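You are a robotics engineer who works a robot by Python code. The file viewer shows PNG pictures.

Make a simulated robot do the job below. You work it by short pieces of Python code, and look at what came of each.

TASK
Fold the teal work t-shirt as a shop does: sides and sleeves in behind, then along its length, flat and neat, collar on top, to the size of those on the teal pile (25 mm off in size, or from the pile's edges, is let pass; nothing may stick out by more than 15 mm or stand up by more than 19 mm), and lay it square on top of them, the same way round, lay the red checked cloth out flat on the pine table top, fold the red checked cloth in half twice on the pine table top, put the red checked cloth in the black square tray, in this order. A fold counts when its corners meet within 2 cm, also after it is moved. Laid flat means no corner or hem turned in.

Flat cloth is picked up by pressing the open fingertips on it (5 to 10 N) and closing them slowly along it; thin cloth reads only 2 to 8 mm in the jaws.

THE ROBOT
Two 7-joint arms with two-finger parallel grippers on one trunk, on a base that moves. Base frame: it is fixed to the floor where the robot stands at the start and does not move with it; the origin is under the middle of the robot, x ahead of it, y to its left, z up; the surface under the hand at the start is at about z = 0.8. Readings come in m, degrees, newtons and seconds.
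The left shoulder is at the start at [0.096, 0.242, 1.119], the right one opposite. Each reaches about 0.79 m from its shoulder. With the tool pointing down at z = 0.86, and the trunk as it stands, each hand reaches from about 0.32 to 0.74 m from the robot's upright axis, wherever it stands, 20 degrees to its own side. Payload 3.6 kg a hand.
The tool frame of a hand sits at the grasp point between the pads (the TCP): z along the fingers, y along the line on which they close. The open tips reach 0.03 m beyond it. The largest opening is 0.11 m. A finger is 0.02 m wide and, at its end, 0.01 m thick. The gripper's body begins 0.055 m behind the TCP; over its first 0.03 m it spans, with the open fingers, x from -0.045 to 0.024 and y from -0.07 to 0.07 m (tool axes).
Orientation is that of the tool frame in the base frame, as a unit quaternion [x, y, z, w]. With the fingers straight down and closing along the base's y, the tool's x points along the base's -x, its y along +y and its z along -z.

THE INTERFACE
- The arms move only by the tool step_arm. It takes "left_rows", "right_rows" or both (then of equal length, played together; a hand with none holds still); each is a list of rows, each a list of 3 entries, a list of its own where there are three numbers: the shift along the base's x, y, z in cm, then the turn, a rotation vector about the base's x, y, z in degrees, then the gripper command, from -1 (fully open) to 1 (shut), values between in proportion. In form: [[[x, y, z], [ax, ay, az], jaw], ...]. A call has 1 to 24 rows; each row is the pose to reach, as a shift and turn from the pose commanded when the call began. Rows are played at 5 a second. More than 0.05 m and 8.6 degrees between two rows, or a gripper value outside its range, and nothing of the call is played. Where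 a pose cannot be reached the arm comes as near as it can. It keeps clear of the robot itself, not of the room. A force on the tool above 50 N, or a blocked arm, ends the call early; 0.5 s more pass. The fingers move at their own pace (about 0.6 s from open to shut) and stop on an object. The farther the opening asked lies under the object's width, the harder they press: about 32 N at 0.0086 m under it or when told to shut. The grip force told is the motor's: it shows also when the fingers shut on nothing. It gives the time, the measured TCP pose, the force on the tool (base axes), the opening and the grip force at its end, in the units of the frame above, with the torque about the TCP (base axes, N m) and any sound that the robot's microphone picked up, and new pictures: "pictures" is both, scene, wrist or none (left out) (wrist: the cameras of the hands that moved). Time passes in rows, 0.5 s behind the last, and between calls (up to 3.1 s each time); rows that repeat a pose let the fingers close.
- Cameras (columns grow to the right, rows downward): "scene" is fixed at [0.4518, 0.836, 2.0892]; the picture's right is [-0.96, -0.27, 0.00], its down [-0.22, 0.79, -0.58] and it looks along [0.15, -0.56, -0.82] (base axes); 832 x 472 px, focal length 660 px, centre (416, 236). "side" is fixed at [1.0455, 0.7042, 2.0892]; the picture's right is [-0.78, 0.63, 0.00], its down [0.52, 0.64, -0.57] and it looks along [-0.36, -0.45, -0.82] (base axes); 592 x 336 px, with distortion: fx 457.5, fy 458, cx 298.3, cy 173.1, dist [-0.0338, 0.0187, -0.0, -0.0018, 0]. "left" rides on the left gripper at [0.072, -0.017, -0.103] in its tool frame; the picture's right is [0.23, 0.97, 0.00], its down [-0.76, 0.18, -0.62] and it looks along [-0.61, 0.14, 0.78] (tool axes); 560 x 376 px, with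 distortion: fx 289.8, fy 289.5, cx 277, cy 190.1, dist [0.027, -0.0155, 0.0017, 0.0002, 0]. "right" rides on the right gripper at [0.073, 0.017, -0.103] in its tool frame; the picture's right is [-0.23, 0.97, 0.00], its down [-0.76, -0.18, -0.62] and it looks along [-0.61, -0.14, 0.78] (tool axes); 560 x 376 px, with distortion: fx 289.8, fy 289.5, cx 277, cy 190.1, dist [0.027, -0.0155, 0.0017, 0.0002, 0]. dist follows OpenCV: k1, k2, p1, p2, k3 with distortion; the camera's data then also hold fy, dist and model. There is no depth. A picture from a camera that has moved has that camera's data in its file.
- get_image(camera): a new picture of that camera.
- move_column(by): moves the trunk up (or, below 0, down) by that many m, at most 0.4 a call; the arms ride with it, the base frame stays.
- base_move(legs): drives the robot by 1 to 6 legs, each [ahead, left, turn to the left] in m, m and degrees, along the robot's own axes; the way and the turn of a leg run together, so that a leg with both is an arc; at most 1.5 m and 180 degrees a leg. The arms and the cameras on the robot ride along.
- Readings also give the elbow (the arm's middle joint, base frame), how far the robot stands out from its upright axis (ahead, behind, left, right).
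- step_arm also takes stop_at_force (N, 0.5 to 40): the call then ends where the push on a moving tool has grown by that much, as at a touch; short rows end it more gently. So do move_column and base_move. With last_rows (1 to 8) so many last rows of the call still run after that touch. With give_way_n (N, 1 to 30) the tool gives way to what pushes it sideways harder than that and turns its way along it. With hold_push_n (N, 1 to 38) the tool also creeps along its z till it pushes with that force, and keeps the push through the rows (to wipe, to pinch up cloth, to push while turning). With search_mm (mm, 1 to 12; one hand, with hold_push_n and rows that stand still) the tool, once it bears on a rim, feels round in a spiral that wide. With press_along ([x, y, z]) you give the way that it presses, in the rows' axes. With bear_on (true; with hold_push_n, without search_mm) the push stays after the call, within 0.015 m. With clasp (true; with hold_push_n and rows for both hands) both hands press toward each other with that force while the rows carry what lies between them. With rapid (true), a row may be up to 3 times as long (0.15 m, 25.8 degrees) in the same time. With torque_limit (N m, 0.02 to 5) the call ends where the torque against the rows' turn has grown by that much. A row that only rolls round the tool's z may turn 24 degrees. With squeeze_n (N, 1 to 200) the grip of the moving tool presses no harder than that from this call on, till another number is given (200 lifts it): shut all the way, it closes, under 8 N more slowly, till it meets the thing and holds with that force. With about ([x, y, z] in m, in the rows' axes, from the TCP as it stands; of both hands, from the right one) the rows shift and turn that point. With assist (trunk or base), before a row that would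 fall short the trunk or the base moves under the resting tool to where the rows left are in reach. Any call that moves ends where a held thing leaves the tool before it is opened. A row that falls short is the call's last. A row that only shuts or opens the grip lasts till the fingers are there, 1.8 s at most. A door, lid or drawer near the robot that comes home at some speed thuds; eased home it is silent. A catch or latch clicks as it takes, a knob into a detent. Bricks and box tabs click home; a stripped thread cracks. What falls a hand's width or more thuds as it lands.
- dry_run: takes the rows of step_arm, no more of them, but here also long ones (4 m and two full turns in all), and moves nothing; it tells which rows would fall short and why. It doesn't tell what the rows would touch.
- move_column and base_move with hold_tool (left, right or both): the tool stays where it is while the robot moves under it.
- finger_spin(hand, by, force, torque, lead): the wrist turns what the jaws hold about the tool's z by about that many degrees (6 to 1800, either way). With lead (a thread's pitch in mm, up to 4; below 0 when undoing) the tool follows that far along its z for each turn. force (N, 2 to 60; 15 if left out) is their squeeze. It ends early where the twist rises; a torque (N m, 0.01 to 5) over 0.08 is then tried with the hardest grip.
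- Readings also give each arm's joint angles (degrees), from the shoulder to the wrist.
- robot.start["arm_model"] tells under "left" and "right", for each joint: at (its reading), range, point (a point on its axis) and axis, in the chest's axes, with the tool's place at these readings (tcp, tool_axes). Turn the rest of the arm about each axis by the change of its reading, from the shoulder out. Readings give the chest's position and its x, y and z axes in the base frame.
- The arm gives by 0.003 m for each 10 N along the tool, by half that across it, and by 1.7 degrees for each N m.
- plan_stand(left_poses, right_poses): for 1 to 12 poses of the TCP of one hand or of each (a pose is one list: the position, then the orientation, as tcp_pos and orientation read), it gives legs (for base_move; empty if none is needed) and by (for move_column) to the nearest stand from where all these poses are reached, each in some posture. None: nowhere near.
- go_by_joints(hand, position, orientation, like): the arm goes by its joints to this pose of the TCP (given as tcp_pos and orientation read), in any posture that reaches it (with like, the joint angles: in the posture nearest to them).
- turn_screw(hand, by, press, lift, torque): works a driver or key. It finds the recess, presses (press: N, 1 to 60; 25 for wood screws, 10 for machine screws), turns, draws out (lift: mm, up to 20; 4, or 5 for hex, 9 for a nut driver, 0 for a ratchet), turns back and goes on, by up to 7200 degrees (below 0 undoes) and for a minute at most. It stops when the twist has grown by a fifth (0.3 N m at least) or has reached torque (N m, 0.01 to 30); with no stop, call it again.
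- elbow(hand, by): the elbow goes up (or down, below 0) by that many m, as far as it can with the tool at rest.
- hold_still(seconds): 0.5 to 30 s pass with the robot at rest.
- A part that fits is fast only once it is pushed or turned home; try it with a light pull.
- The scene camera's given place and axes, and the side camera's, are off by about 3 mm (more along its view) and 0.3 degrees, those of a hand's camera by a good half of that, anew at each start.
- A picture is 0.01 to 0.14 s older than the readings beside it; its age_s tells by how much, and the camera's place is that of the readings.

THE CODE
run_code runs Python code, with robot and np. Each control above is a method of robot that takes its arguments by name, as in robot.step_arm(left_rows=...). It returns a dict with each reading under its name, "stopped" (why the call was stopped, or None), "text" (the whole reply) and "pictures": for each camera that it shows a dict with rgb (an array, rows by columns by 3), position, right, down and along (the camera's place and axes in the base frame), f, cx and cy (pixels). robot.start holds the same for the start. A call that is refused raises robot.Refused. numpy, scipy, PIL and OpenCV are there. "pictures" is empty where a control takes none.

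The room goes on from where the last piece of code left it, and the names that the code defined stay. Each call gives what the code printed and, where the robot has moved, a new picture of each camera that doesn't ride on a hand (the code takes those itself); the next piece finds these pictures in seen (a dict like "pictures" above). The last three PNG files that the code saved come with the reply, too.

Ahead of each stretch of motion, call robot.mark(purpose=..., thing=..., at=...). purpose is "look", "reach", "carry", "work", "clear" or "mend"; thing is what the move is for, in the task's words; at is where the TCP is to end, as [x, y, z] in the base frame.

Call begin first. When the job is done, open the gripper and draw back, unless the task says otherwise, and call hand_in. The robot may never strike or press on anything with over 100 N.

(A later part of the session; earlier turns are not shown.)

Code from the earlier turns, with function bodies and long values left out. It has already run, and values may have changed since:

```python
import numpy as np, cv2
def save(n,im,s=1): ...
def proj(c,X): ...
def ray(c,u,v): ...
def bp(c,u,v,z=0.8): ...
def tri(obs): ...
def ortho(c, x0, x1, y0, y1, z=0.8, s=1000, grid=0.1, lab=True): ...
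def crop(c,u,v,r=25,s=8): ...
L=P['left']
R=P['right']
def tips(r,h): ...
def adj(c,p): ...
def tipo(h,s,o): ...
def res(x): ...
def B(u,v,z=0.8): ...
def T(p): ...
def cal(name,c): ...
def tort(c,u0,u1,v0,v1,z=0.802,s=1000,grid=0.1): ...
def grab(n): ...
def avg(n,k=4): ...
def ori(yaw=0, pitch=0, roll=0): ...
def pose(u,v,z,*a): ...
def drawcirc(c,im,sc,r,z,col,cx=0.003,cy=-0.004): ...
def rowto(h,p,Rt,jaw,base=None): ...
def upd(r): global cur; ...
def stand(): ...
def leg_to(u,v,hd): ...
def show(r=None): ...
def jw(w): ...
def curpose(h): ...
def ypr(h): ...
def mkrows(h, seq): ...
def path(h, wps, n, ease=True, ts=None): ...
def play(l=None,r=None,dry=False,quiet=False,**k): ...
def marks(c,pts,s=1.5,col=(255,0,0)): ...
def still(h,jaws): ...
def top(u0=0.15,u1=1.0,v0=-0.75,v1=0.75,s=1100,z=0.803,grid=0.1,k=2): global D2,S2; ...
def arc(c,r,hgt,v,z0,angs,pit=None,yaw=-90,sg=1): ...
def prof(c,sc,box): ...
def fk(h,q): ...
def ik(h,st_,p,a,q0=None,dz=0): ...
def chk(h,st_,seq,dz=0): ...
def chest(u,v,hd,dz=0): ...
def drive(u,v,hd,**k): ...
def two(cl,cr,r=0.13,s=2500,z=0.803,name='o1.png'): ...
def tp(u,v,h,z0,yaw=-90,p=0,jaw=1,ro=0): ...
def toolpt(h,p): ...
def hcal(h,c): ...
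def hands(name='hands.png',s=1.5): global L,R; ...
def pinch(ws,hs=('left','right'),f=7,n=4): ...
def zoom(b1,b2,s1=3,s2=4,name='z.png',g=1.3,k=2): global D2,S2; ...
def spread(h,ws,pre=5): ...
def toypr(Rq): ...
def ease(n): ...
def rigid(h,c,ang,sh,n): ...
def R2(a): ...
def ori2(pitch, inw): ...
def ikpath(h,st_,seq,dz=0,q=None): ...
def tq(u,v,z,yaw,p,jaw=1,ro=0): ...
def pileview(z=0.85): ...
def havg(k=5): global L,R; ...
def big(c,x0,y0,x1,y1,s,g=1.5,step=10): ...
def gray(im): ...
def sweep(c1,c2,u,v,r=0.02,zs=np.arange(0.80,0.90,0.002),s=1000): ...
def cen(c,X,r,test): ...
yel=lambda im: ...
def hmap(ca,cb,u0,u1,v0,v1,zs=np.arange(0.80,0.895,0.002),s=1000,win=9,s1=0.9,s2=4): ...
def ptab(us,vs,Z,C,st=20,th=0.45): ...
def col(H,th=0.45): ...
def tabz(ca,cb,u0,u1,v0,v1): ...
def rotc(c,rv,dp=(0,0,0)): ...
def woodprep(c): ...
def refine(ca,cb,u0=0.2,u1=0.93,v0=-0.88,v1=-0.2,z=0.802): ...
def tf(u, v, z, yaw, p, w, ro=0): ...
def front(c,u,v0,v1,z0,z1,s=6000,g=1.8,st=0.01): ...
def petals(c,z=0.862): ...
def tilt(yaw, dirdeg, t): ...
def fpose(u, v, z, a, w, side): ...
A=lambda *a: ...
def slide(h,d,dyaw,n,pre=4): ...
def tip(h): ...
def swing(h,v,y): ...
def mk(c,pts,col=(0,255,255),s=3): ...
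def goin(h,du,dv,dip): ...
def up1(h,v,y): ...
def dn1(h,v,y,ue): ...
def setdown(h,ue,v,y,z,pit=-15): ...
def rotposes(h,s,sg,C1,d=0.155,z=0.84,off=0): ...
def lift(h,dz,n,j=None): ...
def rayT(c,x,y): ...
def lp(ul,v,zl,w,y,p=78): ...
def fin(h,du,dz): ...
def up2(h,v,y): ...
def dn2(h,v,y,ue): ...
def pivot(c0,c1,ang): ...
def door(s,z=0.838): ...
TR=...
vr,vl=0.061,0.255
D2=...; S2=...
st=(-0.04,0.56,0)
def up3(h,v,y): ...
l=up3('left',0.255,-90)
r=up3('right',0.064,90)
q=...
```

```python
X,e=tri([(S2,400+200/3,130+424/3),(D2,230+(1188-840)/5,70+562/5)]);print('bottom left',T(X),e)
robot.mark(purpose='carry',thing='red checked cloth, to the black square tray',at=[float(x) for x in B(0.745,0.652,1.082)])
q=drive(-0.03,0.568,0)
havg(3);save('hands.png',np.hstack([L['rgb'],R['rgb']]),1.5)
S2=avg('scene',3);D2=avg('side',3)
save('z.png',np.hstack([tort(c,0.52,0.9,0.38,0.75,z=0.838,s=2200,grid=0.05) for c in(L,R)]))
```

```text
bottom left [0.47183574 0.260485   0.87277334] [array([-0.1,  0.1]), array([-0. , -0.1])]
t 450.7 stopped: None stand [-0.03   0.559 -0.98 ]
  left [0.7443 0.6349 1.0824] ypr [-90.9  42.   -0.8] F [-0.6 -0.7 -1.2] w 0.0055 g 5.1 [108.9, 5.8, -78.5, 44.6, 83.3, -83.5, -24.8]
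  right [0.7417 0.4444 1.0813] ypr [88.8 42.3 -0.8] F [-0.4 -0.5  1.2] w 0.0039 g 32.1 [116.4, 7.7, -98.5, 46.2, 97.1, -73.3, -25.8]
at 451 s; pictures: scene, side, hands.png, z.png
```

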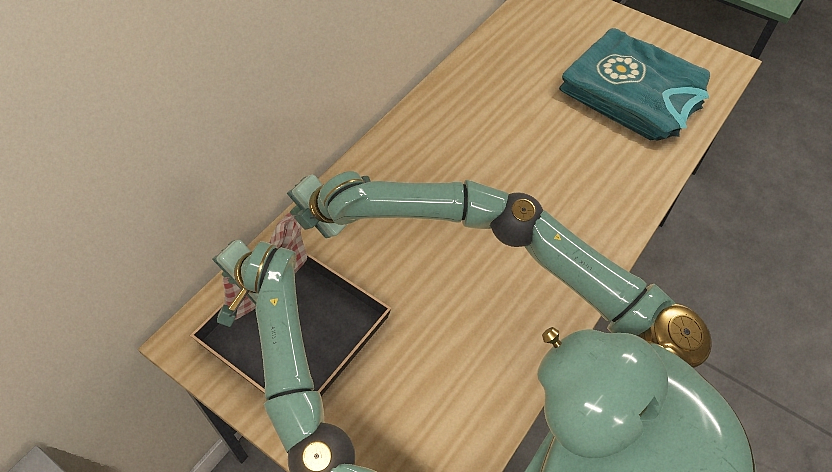

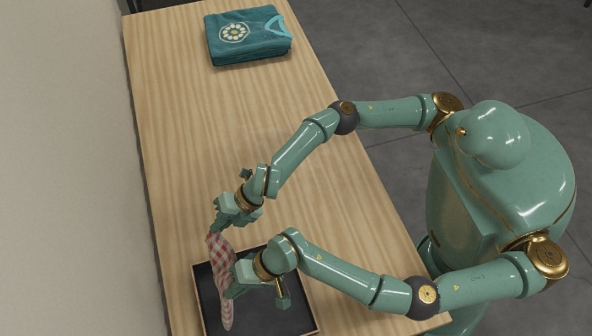

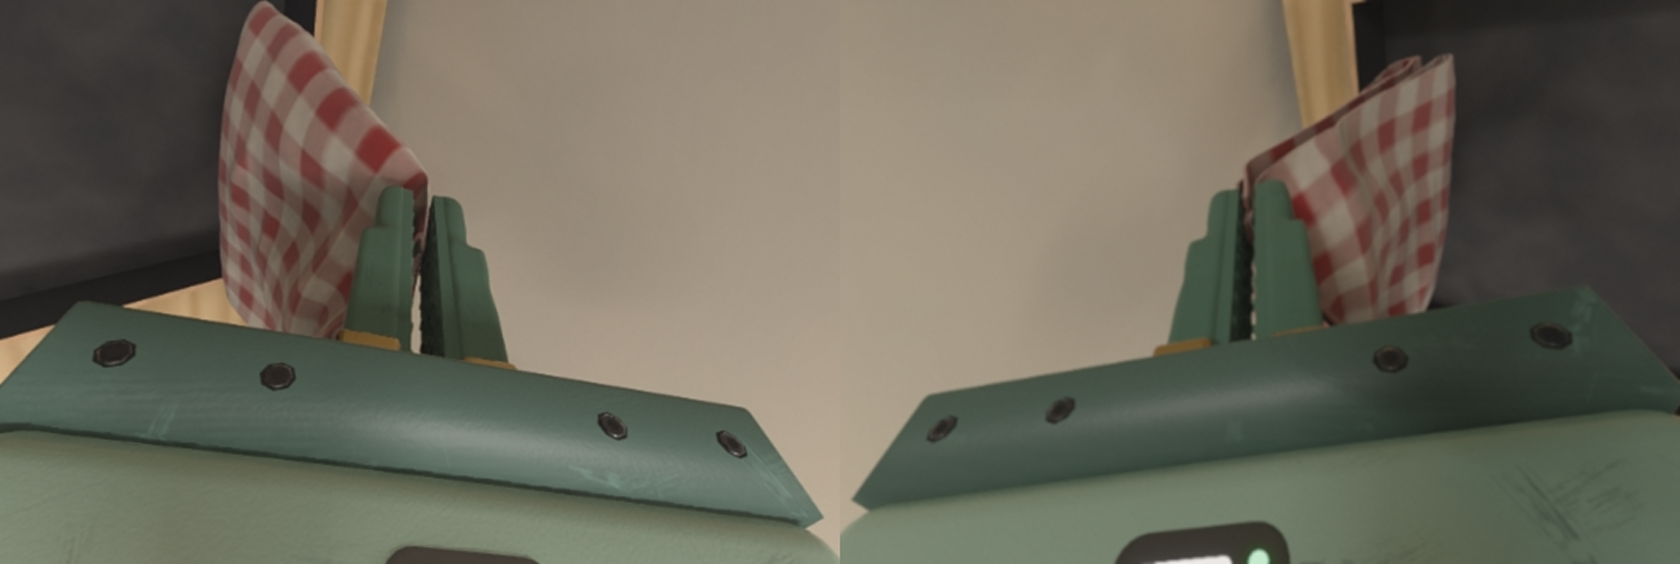

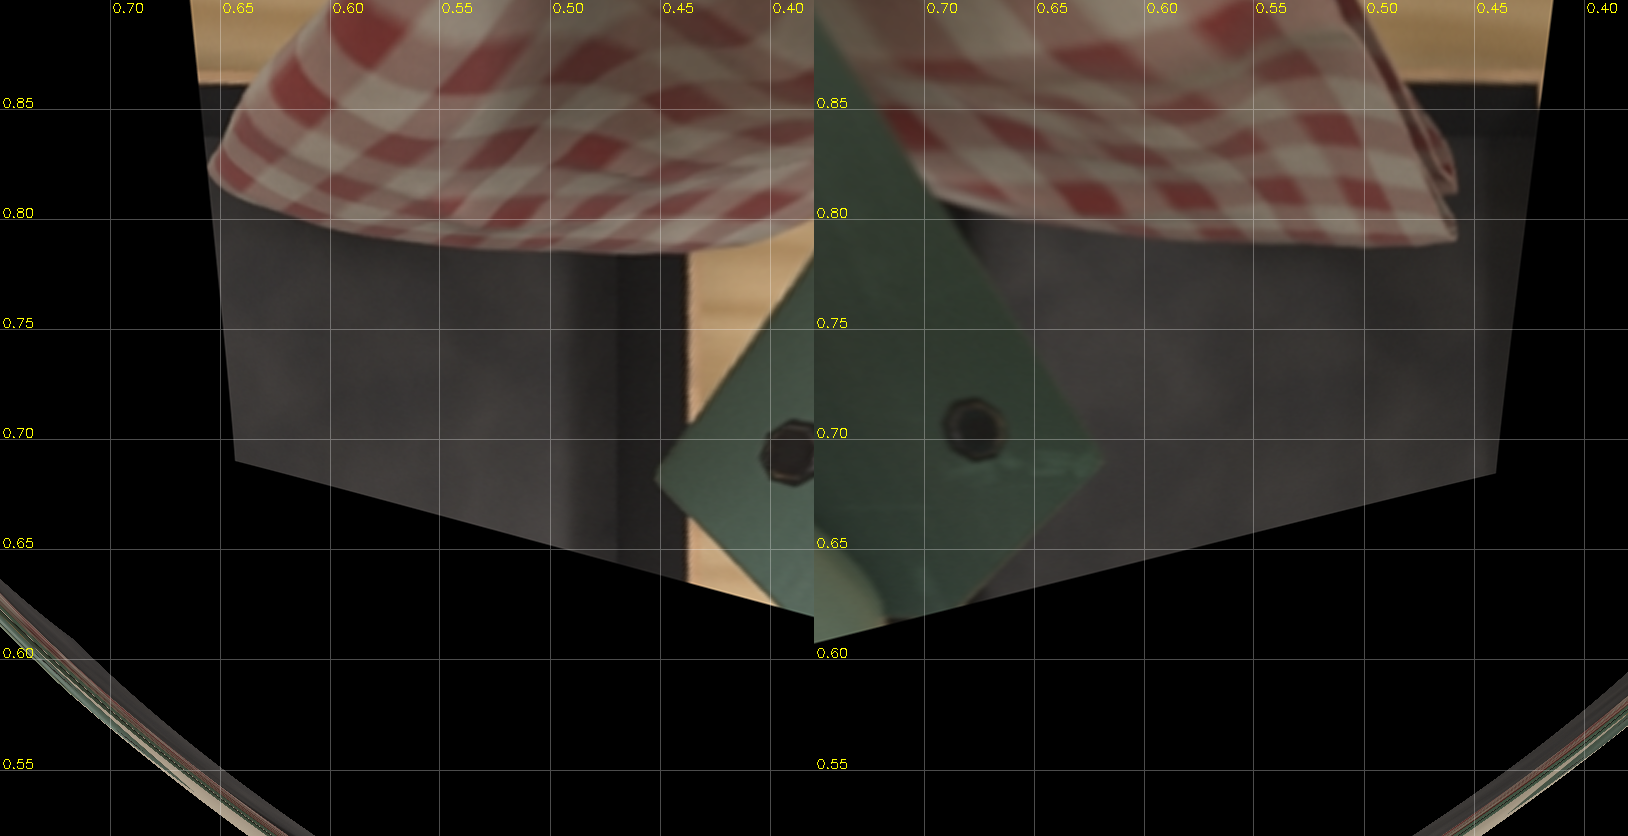

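```python
def dn3(h,v,y):
    v0=tip(h)[1]
    w=[tq(0.787,v0+(v-v0)*0.85,1.025,y,46),tq(0.786,v,0.992,y,46),tq(0.752,v,0.962,y,43),tq(0.70,v,0.91,y,36),tq(0.655,v,0.852,y,27)]
    return path(h,w,18)
l=dn3('left',0.661,-90);r=dn3('right',0.470,90)
q=play(l,r,dry=True)
if 'every row' in q['text']:
    robot.mark(purpose='carry',thing='red checked cloth, into the black square tray',at=[float(x) for x in B(*l[-1][0])])
    q=play(l,r)
    havg(3);save('hands.png',np.hstack([L['rgb'],R['rgb']]),1.5)
    zoom((170,210,410,430),(170,210,340,336),3.5,5)
    save('o1.png',np.hstack([tort(c,0.54,0.89,0.39,0.74,z=0.815,s=2300,grid=0.02) for c in(L,R)]))
```

```text
every row is in reach
t 455.5 stopped: None stand [-0.03   0.559 -0.98 ]
  left [0.641  0.6609 0.8781] ypr [-89.8  27.1   0.3] F [-0.2 -0.7 -0.9] w 0.0055 g 5.8 [92.2, 22.0, -87.0, 77.2, 82.8, -86.7, -4.2]
  right [0.6416 0.4708 0.879 ] ypr [90.  26.9 -0.1] F [-0.2 -0.2  1.2] w 0.0039 g 32.2 [104.6, 14.4, -107.5, 71.9, 92.4, -71.8, -5.4]
  >> ["left joints allow a turn about the tool's z of: [160.0, -180.0]", "right joints allow a turn about the tool's z of: [180.0, -160.0]"]
at 456 s; pictures: scene, side, hands.png, z.png, o1.png
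```

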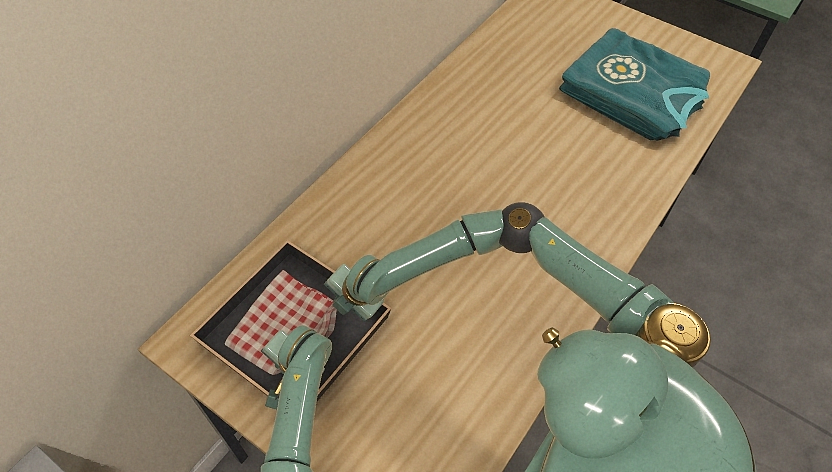

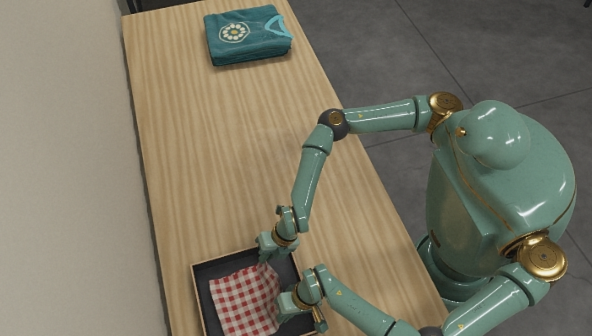

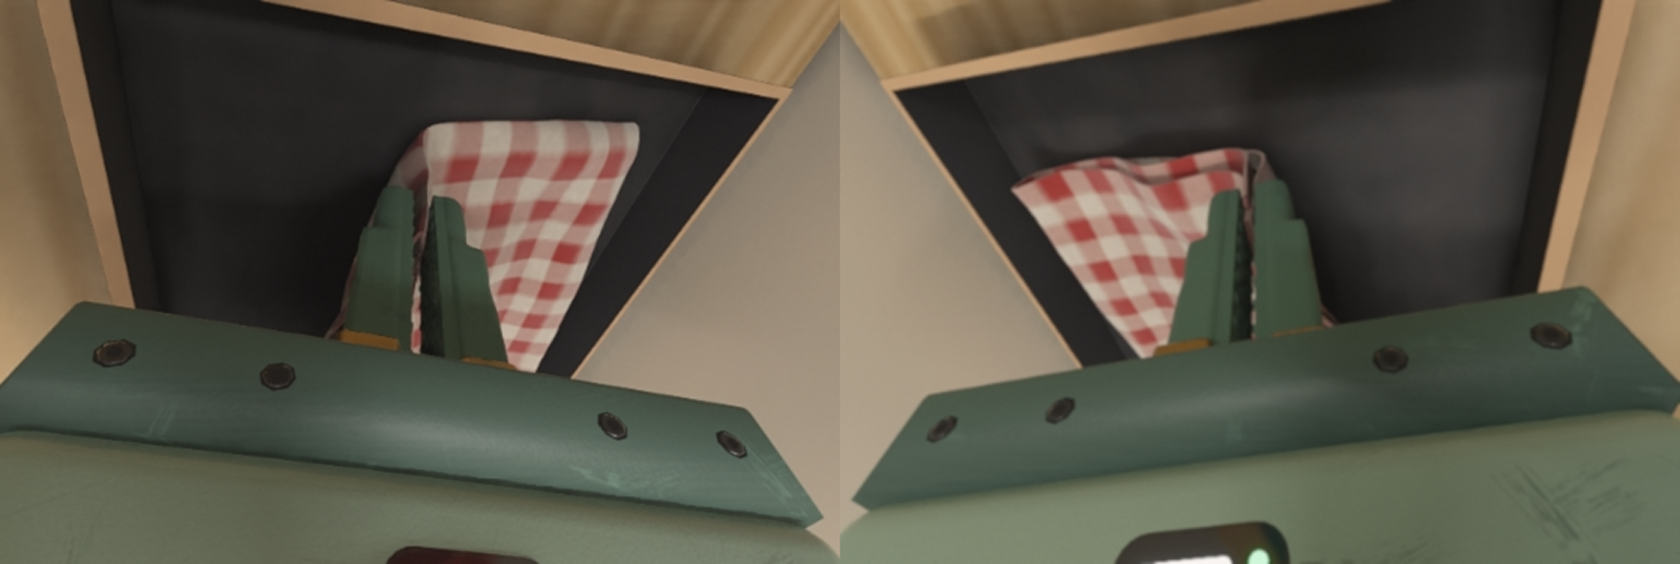

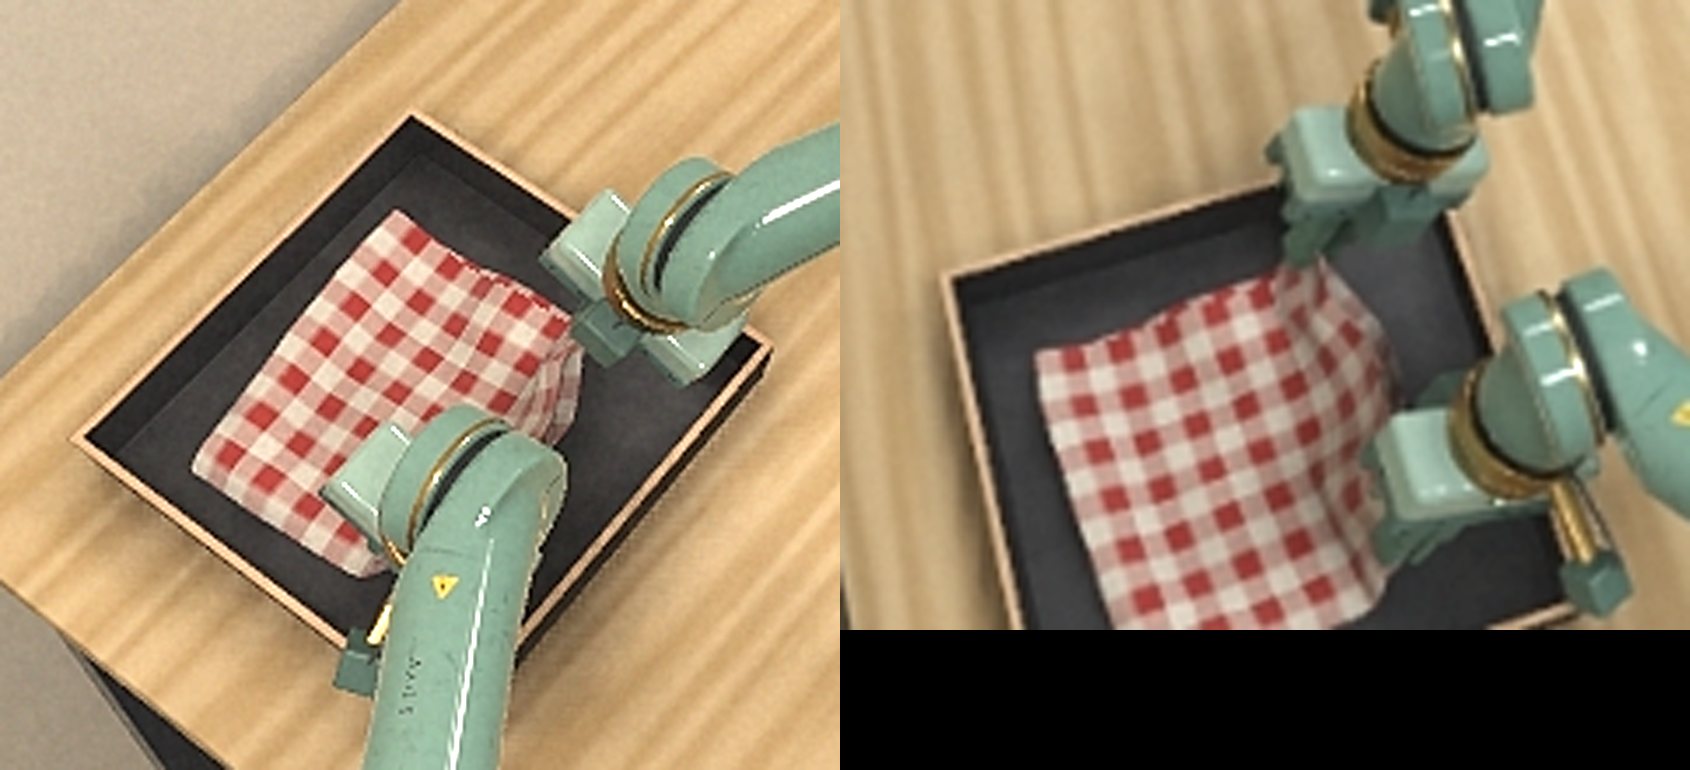

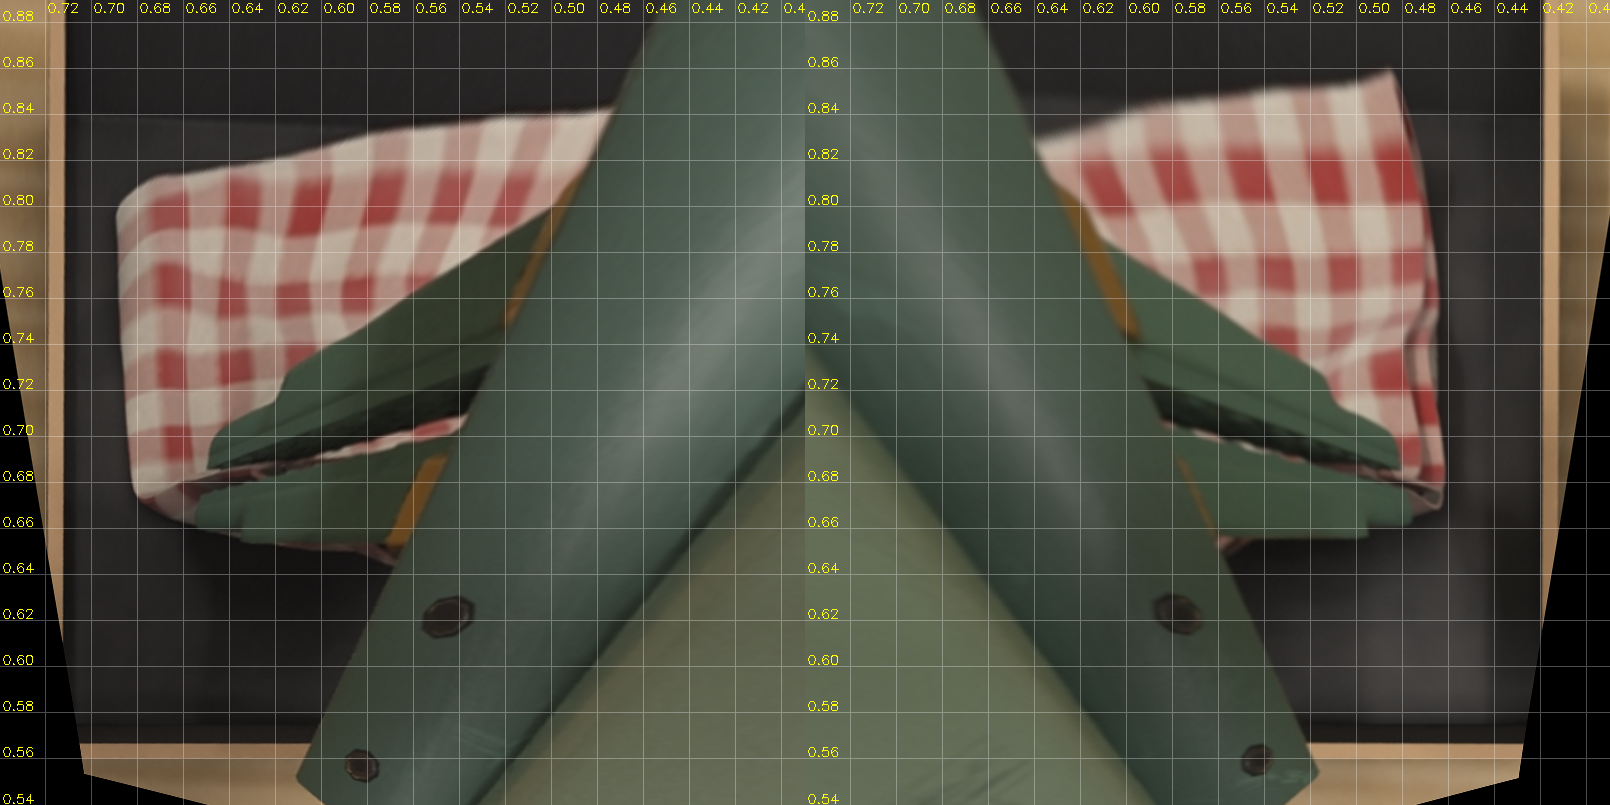

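```python
save('o1.png',np.hstack([tort(c,0.54,0.89,0.39,0.74,z=0.818,s=2300,grid=0.02) for c in(S2,D2)]))
X,e=tri([(S2,282.5,269.4),(D2,170+(1036-840)/5-0.5,210+352/5-0.5)]);print('far right',T(X),e)
X,e=tri([(S2,224.8,343.4),(L,638/1.5,126/1.5)]);print('far left',T(X),e)
for h,c,pts in(('L',L,[(700/1.5,97/1.5),(777/1.5,99/1.5),(134/1.5,305/1.5),(70/1.5,2)]),('R',R,[((965-840)/1.5,83/1.5),((893-840)/1.5,91/1.5)])):
    for p in pts: print(h,T(bp(c,*p,0.807)).round(4),T(bp(c,*p,0.838)).round(4))
```

```text
far right [0.81774935 0.47765036 0.83685179] [array([ 0., -0.]), array([0., 0.])]
far left [0.80379462 0.68243785 0.81395903] [array([-1.7,  1.6]), array([-2.9,  6. ])]
L [0.8541 0.7039 0.807 ] [0.799  0.7101 0.838 ]
L [0.9384 0.7097 0.807 ] [0.8665 0.7148 0.838 ]
L [0.566  0.5993 0.807 ] [0.5687 0.6265 0.838 ]
L [0.5662 0.703  0.807 ] [0.5688 0.7094 0.838 ]
R [0.8529 0.4229 0.807 ] [0.7986 0.4177 0.838 ]
R [0.9338 0.4202 0.807 ] [0.8634 0.4156 0.838 ]
at 456 s; pictures: o1.png
```

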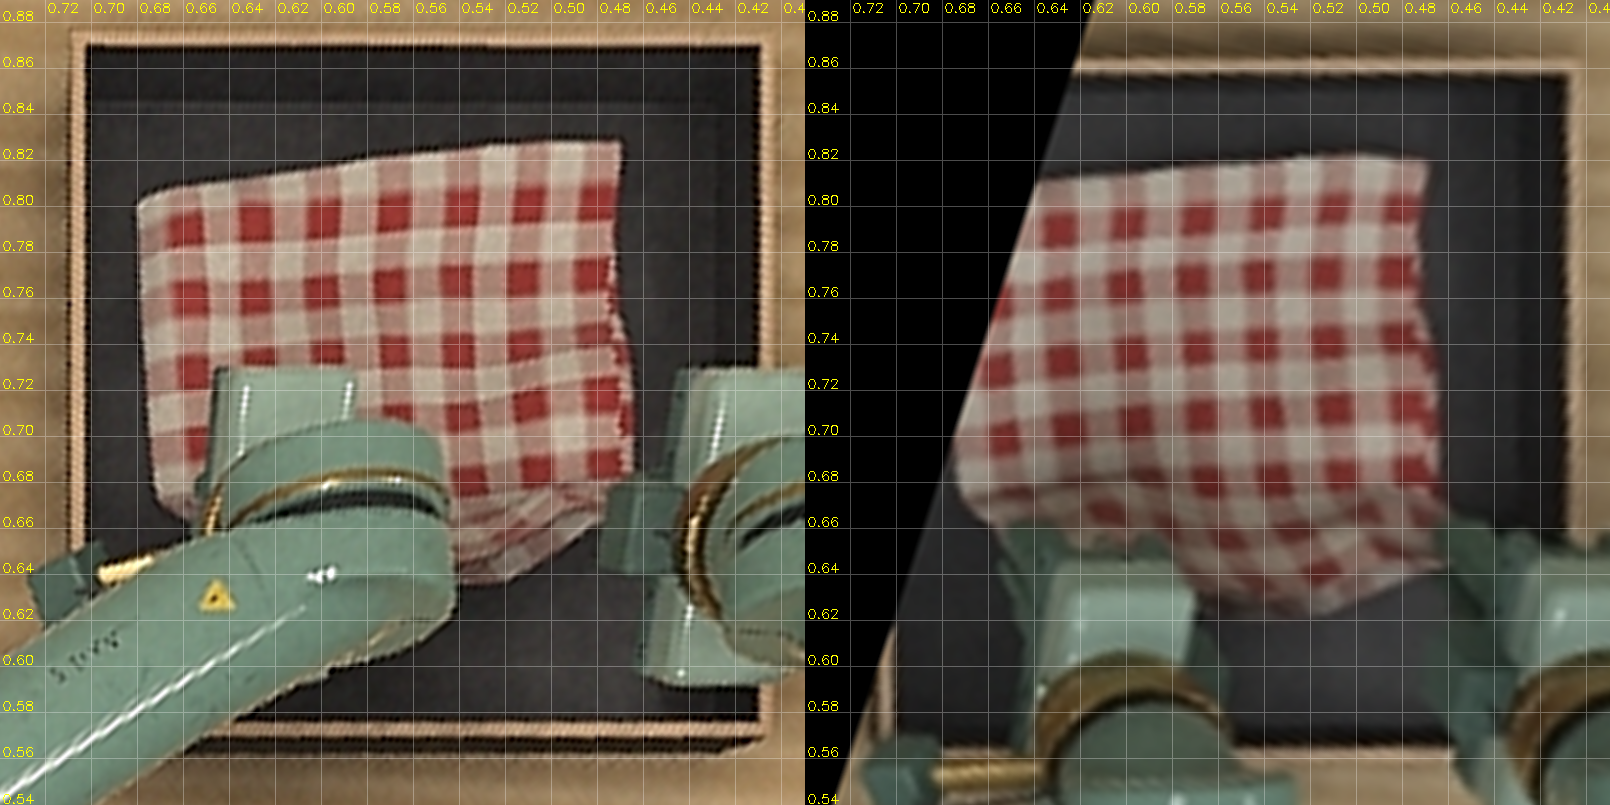

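```python
def rw(*x):
    t=tq(*x);return (A(*t[:3]),A(*t[3:6]),t[6])
def put(h,ue,v,y,z,w):
    a=path(h,[tq(ue,v,z,y,24)],5)
    a+=[rw(ue-0.003,v,z,y,23,jw(0.013)),rw(ue-0.008,v,z+0.002,y,21,jw(0.021)),rw(ue-0.013,v,z+0.004,y,18,jw(w)),rw(ue-0.017,v,z+0.006,y,15,jw(w)),rw(ue-0.019,v,z+0.009,y,13,jw(w)),rw(ue-0.021,v,z+0.02,y,12,jw(w)),rw(ue-0.024,v,z+0.04,y,12,jw(w)),rw(ue-0.03,v,z+0.062,y,12,jw(0.04)),rw(ue-0.036,v,z+0.075,y,12,jw(0.06))]
    return a
l=put('left',0.630,0.662,-90,0.820,0.029);r=put('right',0.633,0.470,90,0.821,0.025)
q=play(l,r,dry=True)
if 'every row' in q['text']:
    robot.mark(purpose='carry',thing='red checked cloth, into the black square tray',at=[float(x) for x in B(*l[4][0])])
    q=play(l[:5],r[:5])
    robot.mark(purpose='clear',thing='red checked cloth',at=[float(x) for x in B(*l[-1][0])])
    q=play(l[5:],r[5:])
    havg(4);save('hands.png',np.hstack([L['rgb'],R['rgb']]),1.5)
    zoom((170,210,410,430),(170,210,340,336),3.5,5)
    save('o1.png',np.hstack([tort(c,0.54,0.89,0.39,0.74,z=0.815,s=2300,grid=0.02) for c in(L,R)]))
```

```text
every row is in reach
t 457.0 stopped: None stand [-0.03   0.559 -0.98 ]
  left [0.6183 0.6622 0.8477] ypr [-90.1  24.3  -0.2] F [ 0.2 -0.3  0.1] w 0.0056 g 6.4 [89.4, 23.6, -88.0, 80.5, 82.6, -86.4, -2.4]
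  right [0.6208 0.4696 0.8498] ypr [90.  24.5  0.2] F [ 0.8 -0.5  4.1] w 0.0041 g 31.7 [103.3, 15.3, -110.1, 75.2, 91.8, -70.1, -2.9]
  >> ["left joints allow a turn about the tool's z of: [170.0, -170.0]", "right joints allow a turn about the tool's z of: [170.0, -160.0]"]
t 459.3 stopped: None stand [-0.03   0.559 -0.98 ]
  left [0.5876 0.6626 0.924 ] ypr [-90.2  11.8  -0.2] F [ 0.3 -0.1 -0.1] w 0.0598 g 0.1 [98.7, 23.7, -85.8, 80.9, 108.9, -103.7, 0.5]
  right [0.5906 0.4706 0.9232] ypr [90.4 11.8 -0.3] F [-0.1 -0.1  0.5] w 0.0595 g 0.1 [110.6, 15.9, -104.9, 74.9, 116.6, -87.8, -6.3]
  >> ["left joints allow a turn about the tool's z of: [180.0, -180.0]", "right joints allow a turn about the tool's z of: [200.0, -170.0]"]
at 459 s; pictures: scene, side, hands.png, z.png, o1.png
```

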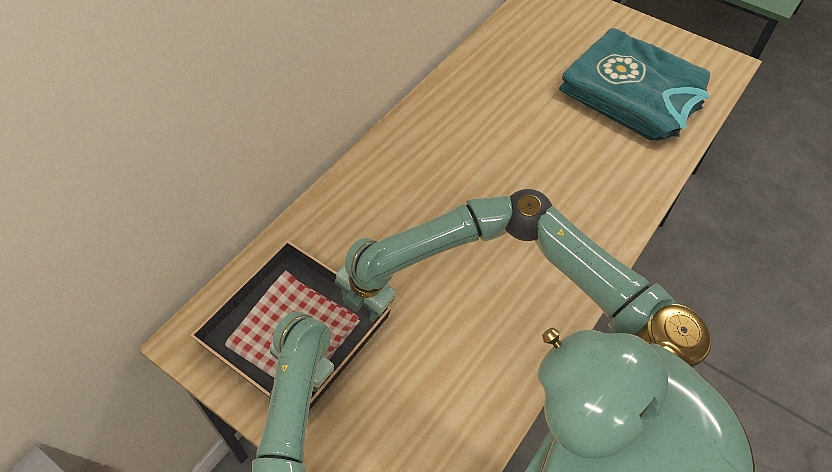

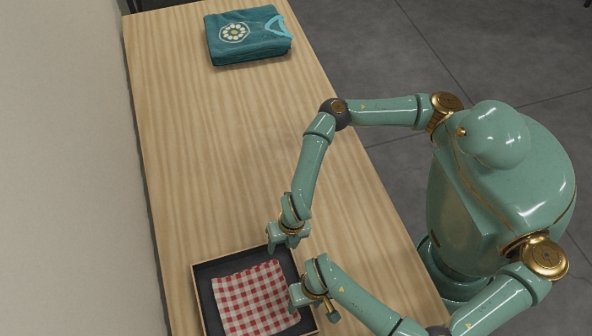

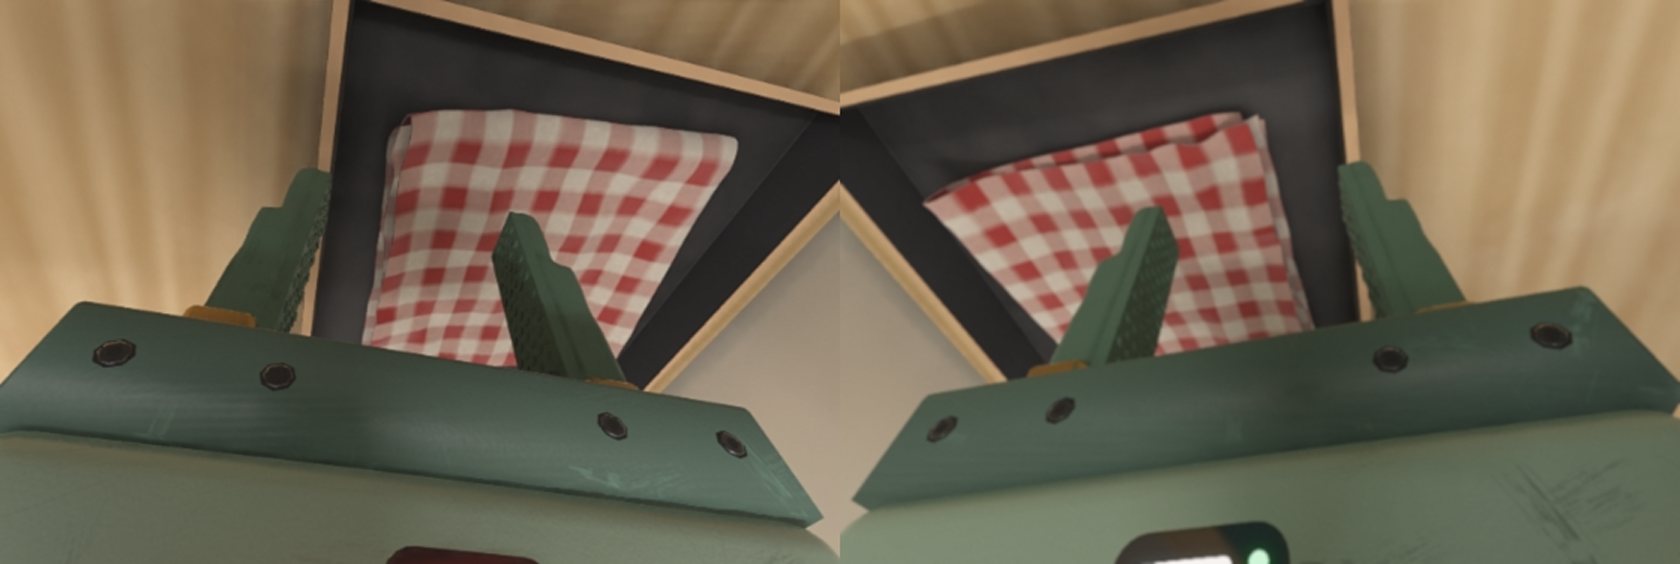

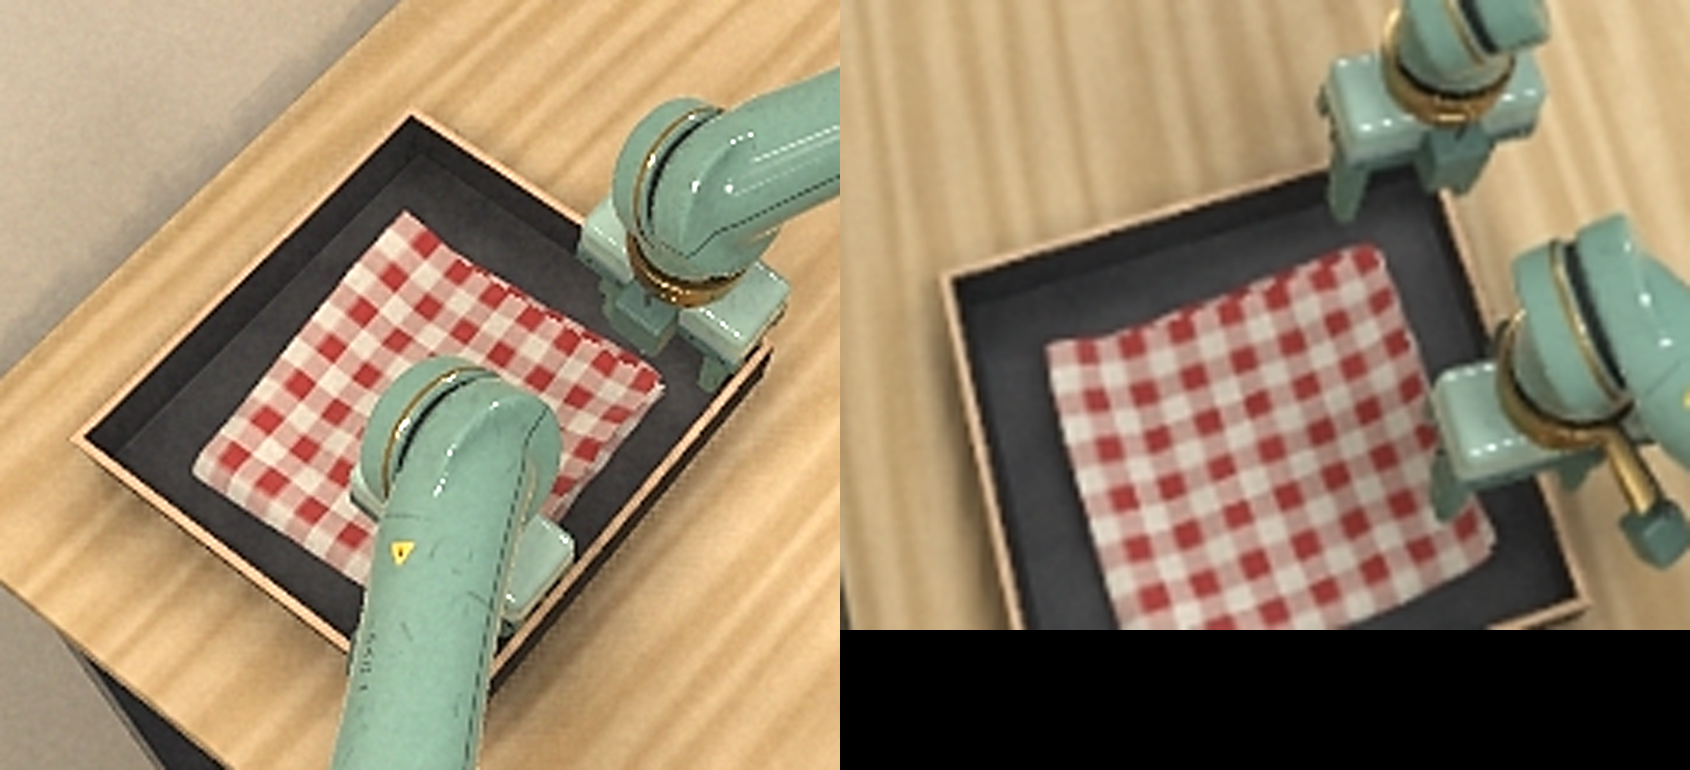

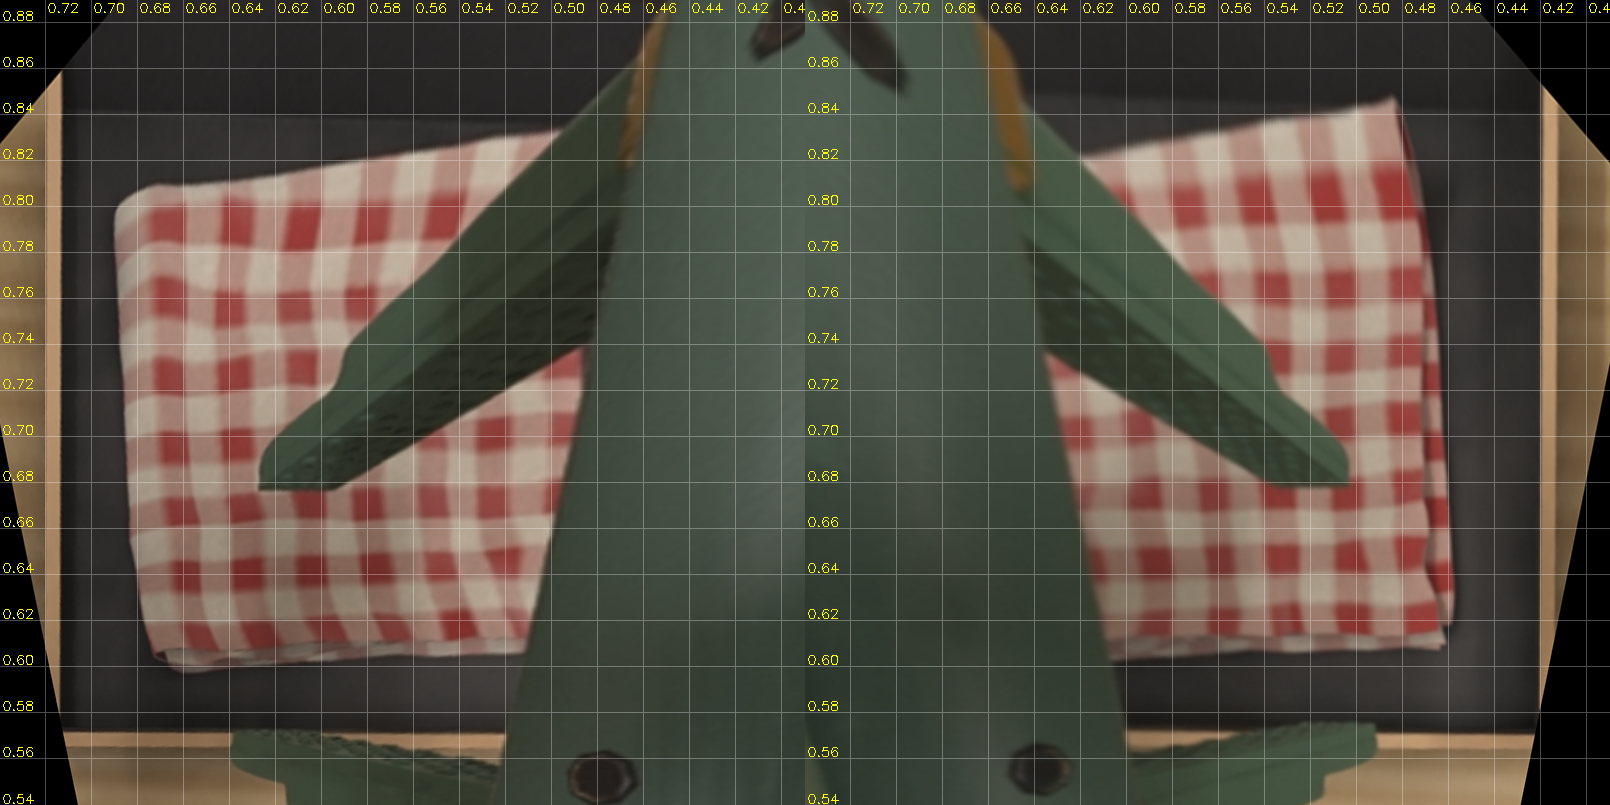

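```python
havg(8);R1=R;L1=L
S2=avg('scene',6);D2=avg('side',6)
save('z.png',np.hstack([big(R,245,62,305,112,14,1.4,step=5),big(S2,335,300,385,350,14,1.2,step=5)]))
```

```text
at 459 s; pictures: z.png
```

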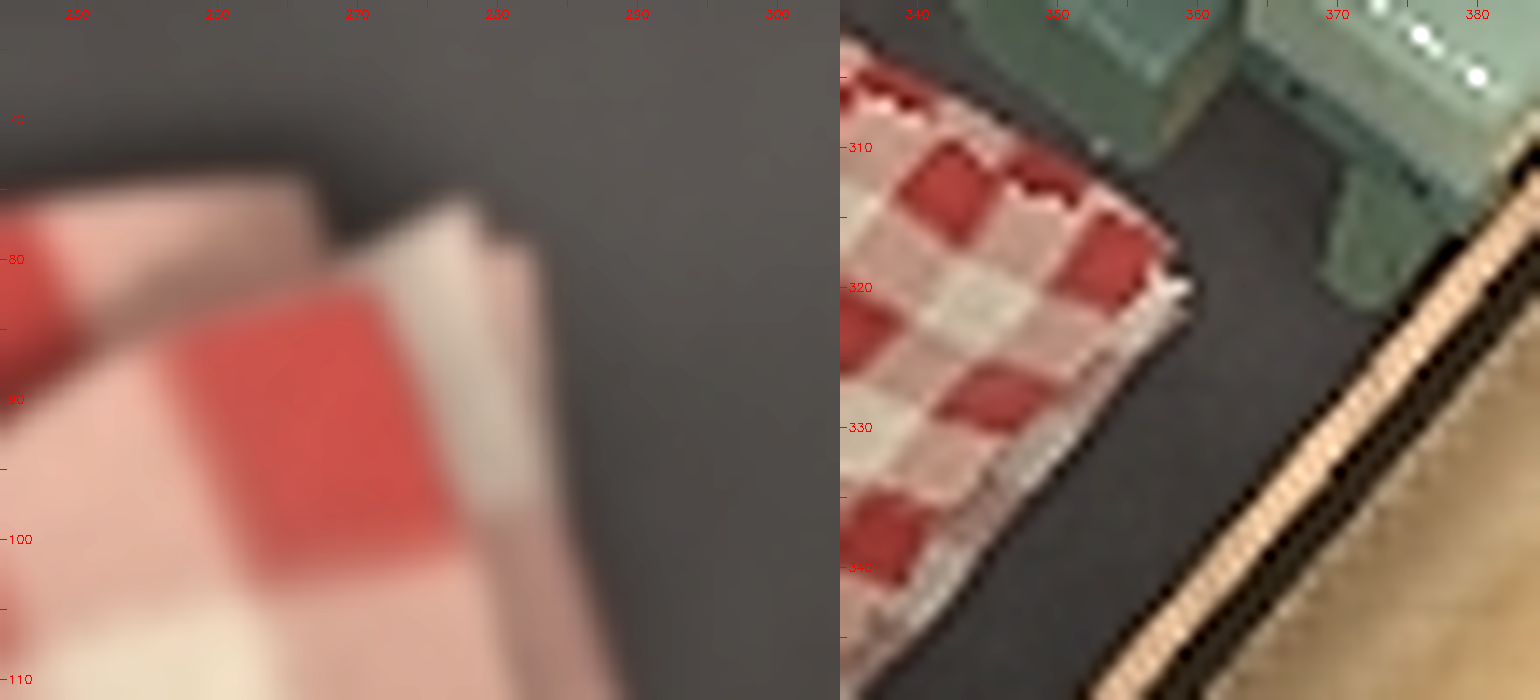

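```python
l=path('left',[(0.52,0.68,0.965,-90,18,0,-1),(0.43,0.71,0.98,-90,22,0,-1)],8);r=path('right',[(0.52,0.45,0.965,90,18,0,-1),(0.43,0.42,0.98,90,22,0,-1)],8)
q=play(l,r,dry=True)
if 'every row' in q['text']:
    robot.mark(purpose='clear',thing='red checked cloth in the black square tray',at=[float(x) for x in B(*l[-1][0])])
    q=play(l,r)
    havg(8);save('hands.png',np.hstack([L['rgb'],R['rgb']]),1.5)
    S2=avg('scene',6);D2=avg('side',6)
    save('o1.png',np.hstack([tort(c,0.54,0.89,0.39,0.74,z=0.818,s=2300,grid=0.02) for c in(S2,D2)]))
    print(proj(R,B(0.612,0.461,0.818)))
for nm,a,b in(('B',(271,82),(356.8,317.6)),('D',(266,74),(358.2,316.8)),('C',(278,75.5),(359.6,319.6)),('A',(282,79),(359.3,321.6))):
    X,e=tri([(R1,*a),(S2,*b)]);print(nm,T(X).round(4),e)
```

```text
every row is in reach
t 461.5 stopped: None stand [-0.03   0.559 -0.98 ]
  left [0.4301 0.7093 0.9805] ypr [-89.9  21.9   0.4] F [ 0.  -0.3 -0.4] w 0.1098 g 0.1 [111.7, 45.1, -91.5, 131.1, 110.8, -107.6, 31.7]
  right [0.4301 0.419  0.98  ] ypr [89.7 21.8  0.1] F [-0.1 -0.5  0.6] w 0.1098 g 0.1 [129.1, 37.1, -110.8, 128.2, 107.4, -87.0, 26.3]
  >> ["left joints allow a turn about the tool's z of: [230.0, -150.0]", "right joints allow a turn about the tool's z of: [150.0, -210.0]"]
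[194.18208406 112.68687371]
B [0.617  0.4655 0.8127] [array([-0.2,  0.1]), array([0., 0.])]
D [0.6192 0.4604 0.808 ] [array([ 1.8, -0.7]), array([-0.5, -0.4])]
C [0.6119 0.4635 0.8066] [array([ 0.5, -0.2]), array([-0.2, -0.1])]
A [0.6099 0.4671 0.8049] [array([ 0.4, -0.1]), array([-0.1, -0.1])]
at 461 s; pictures: scene, side, hands.png, o1.png
```

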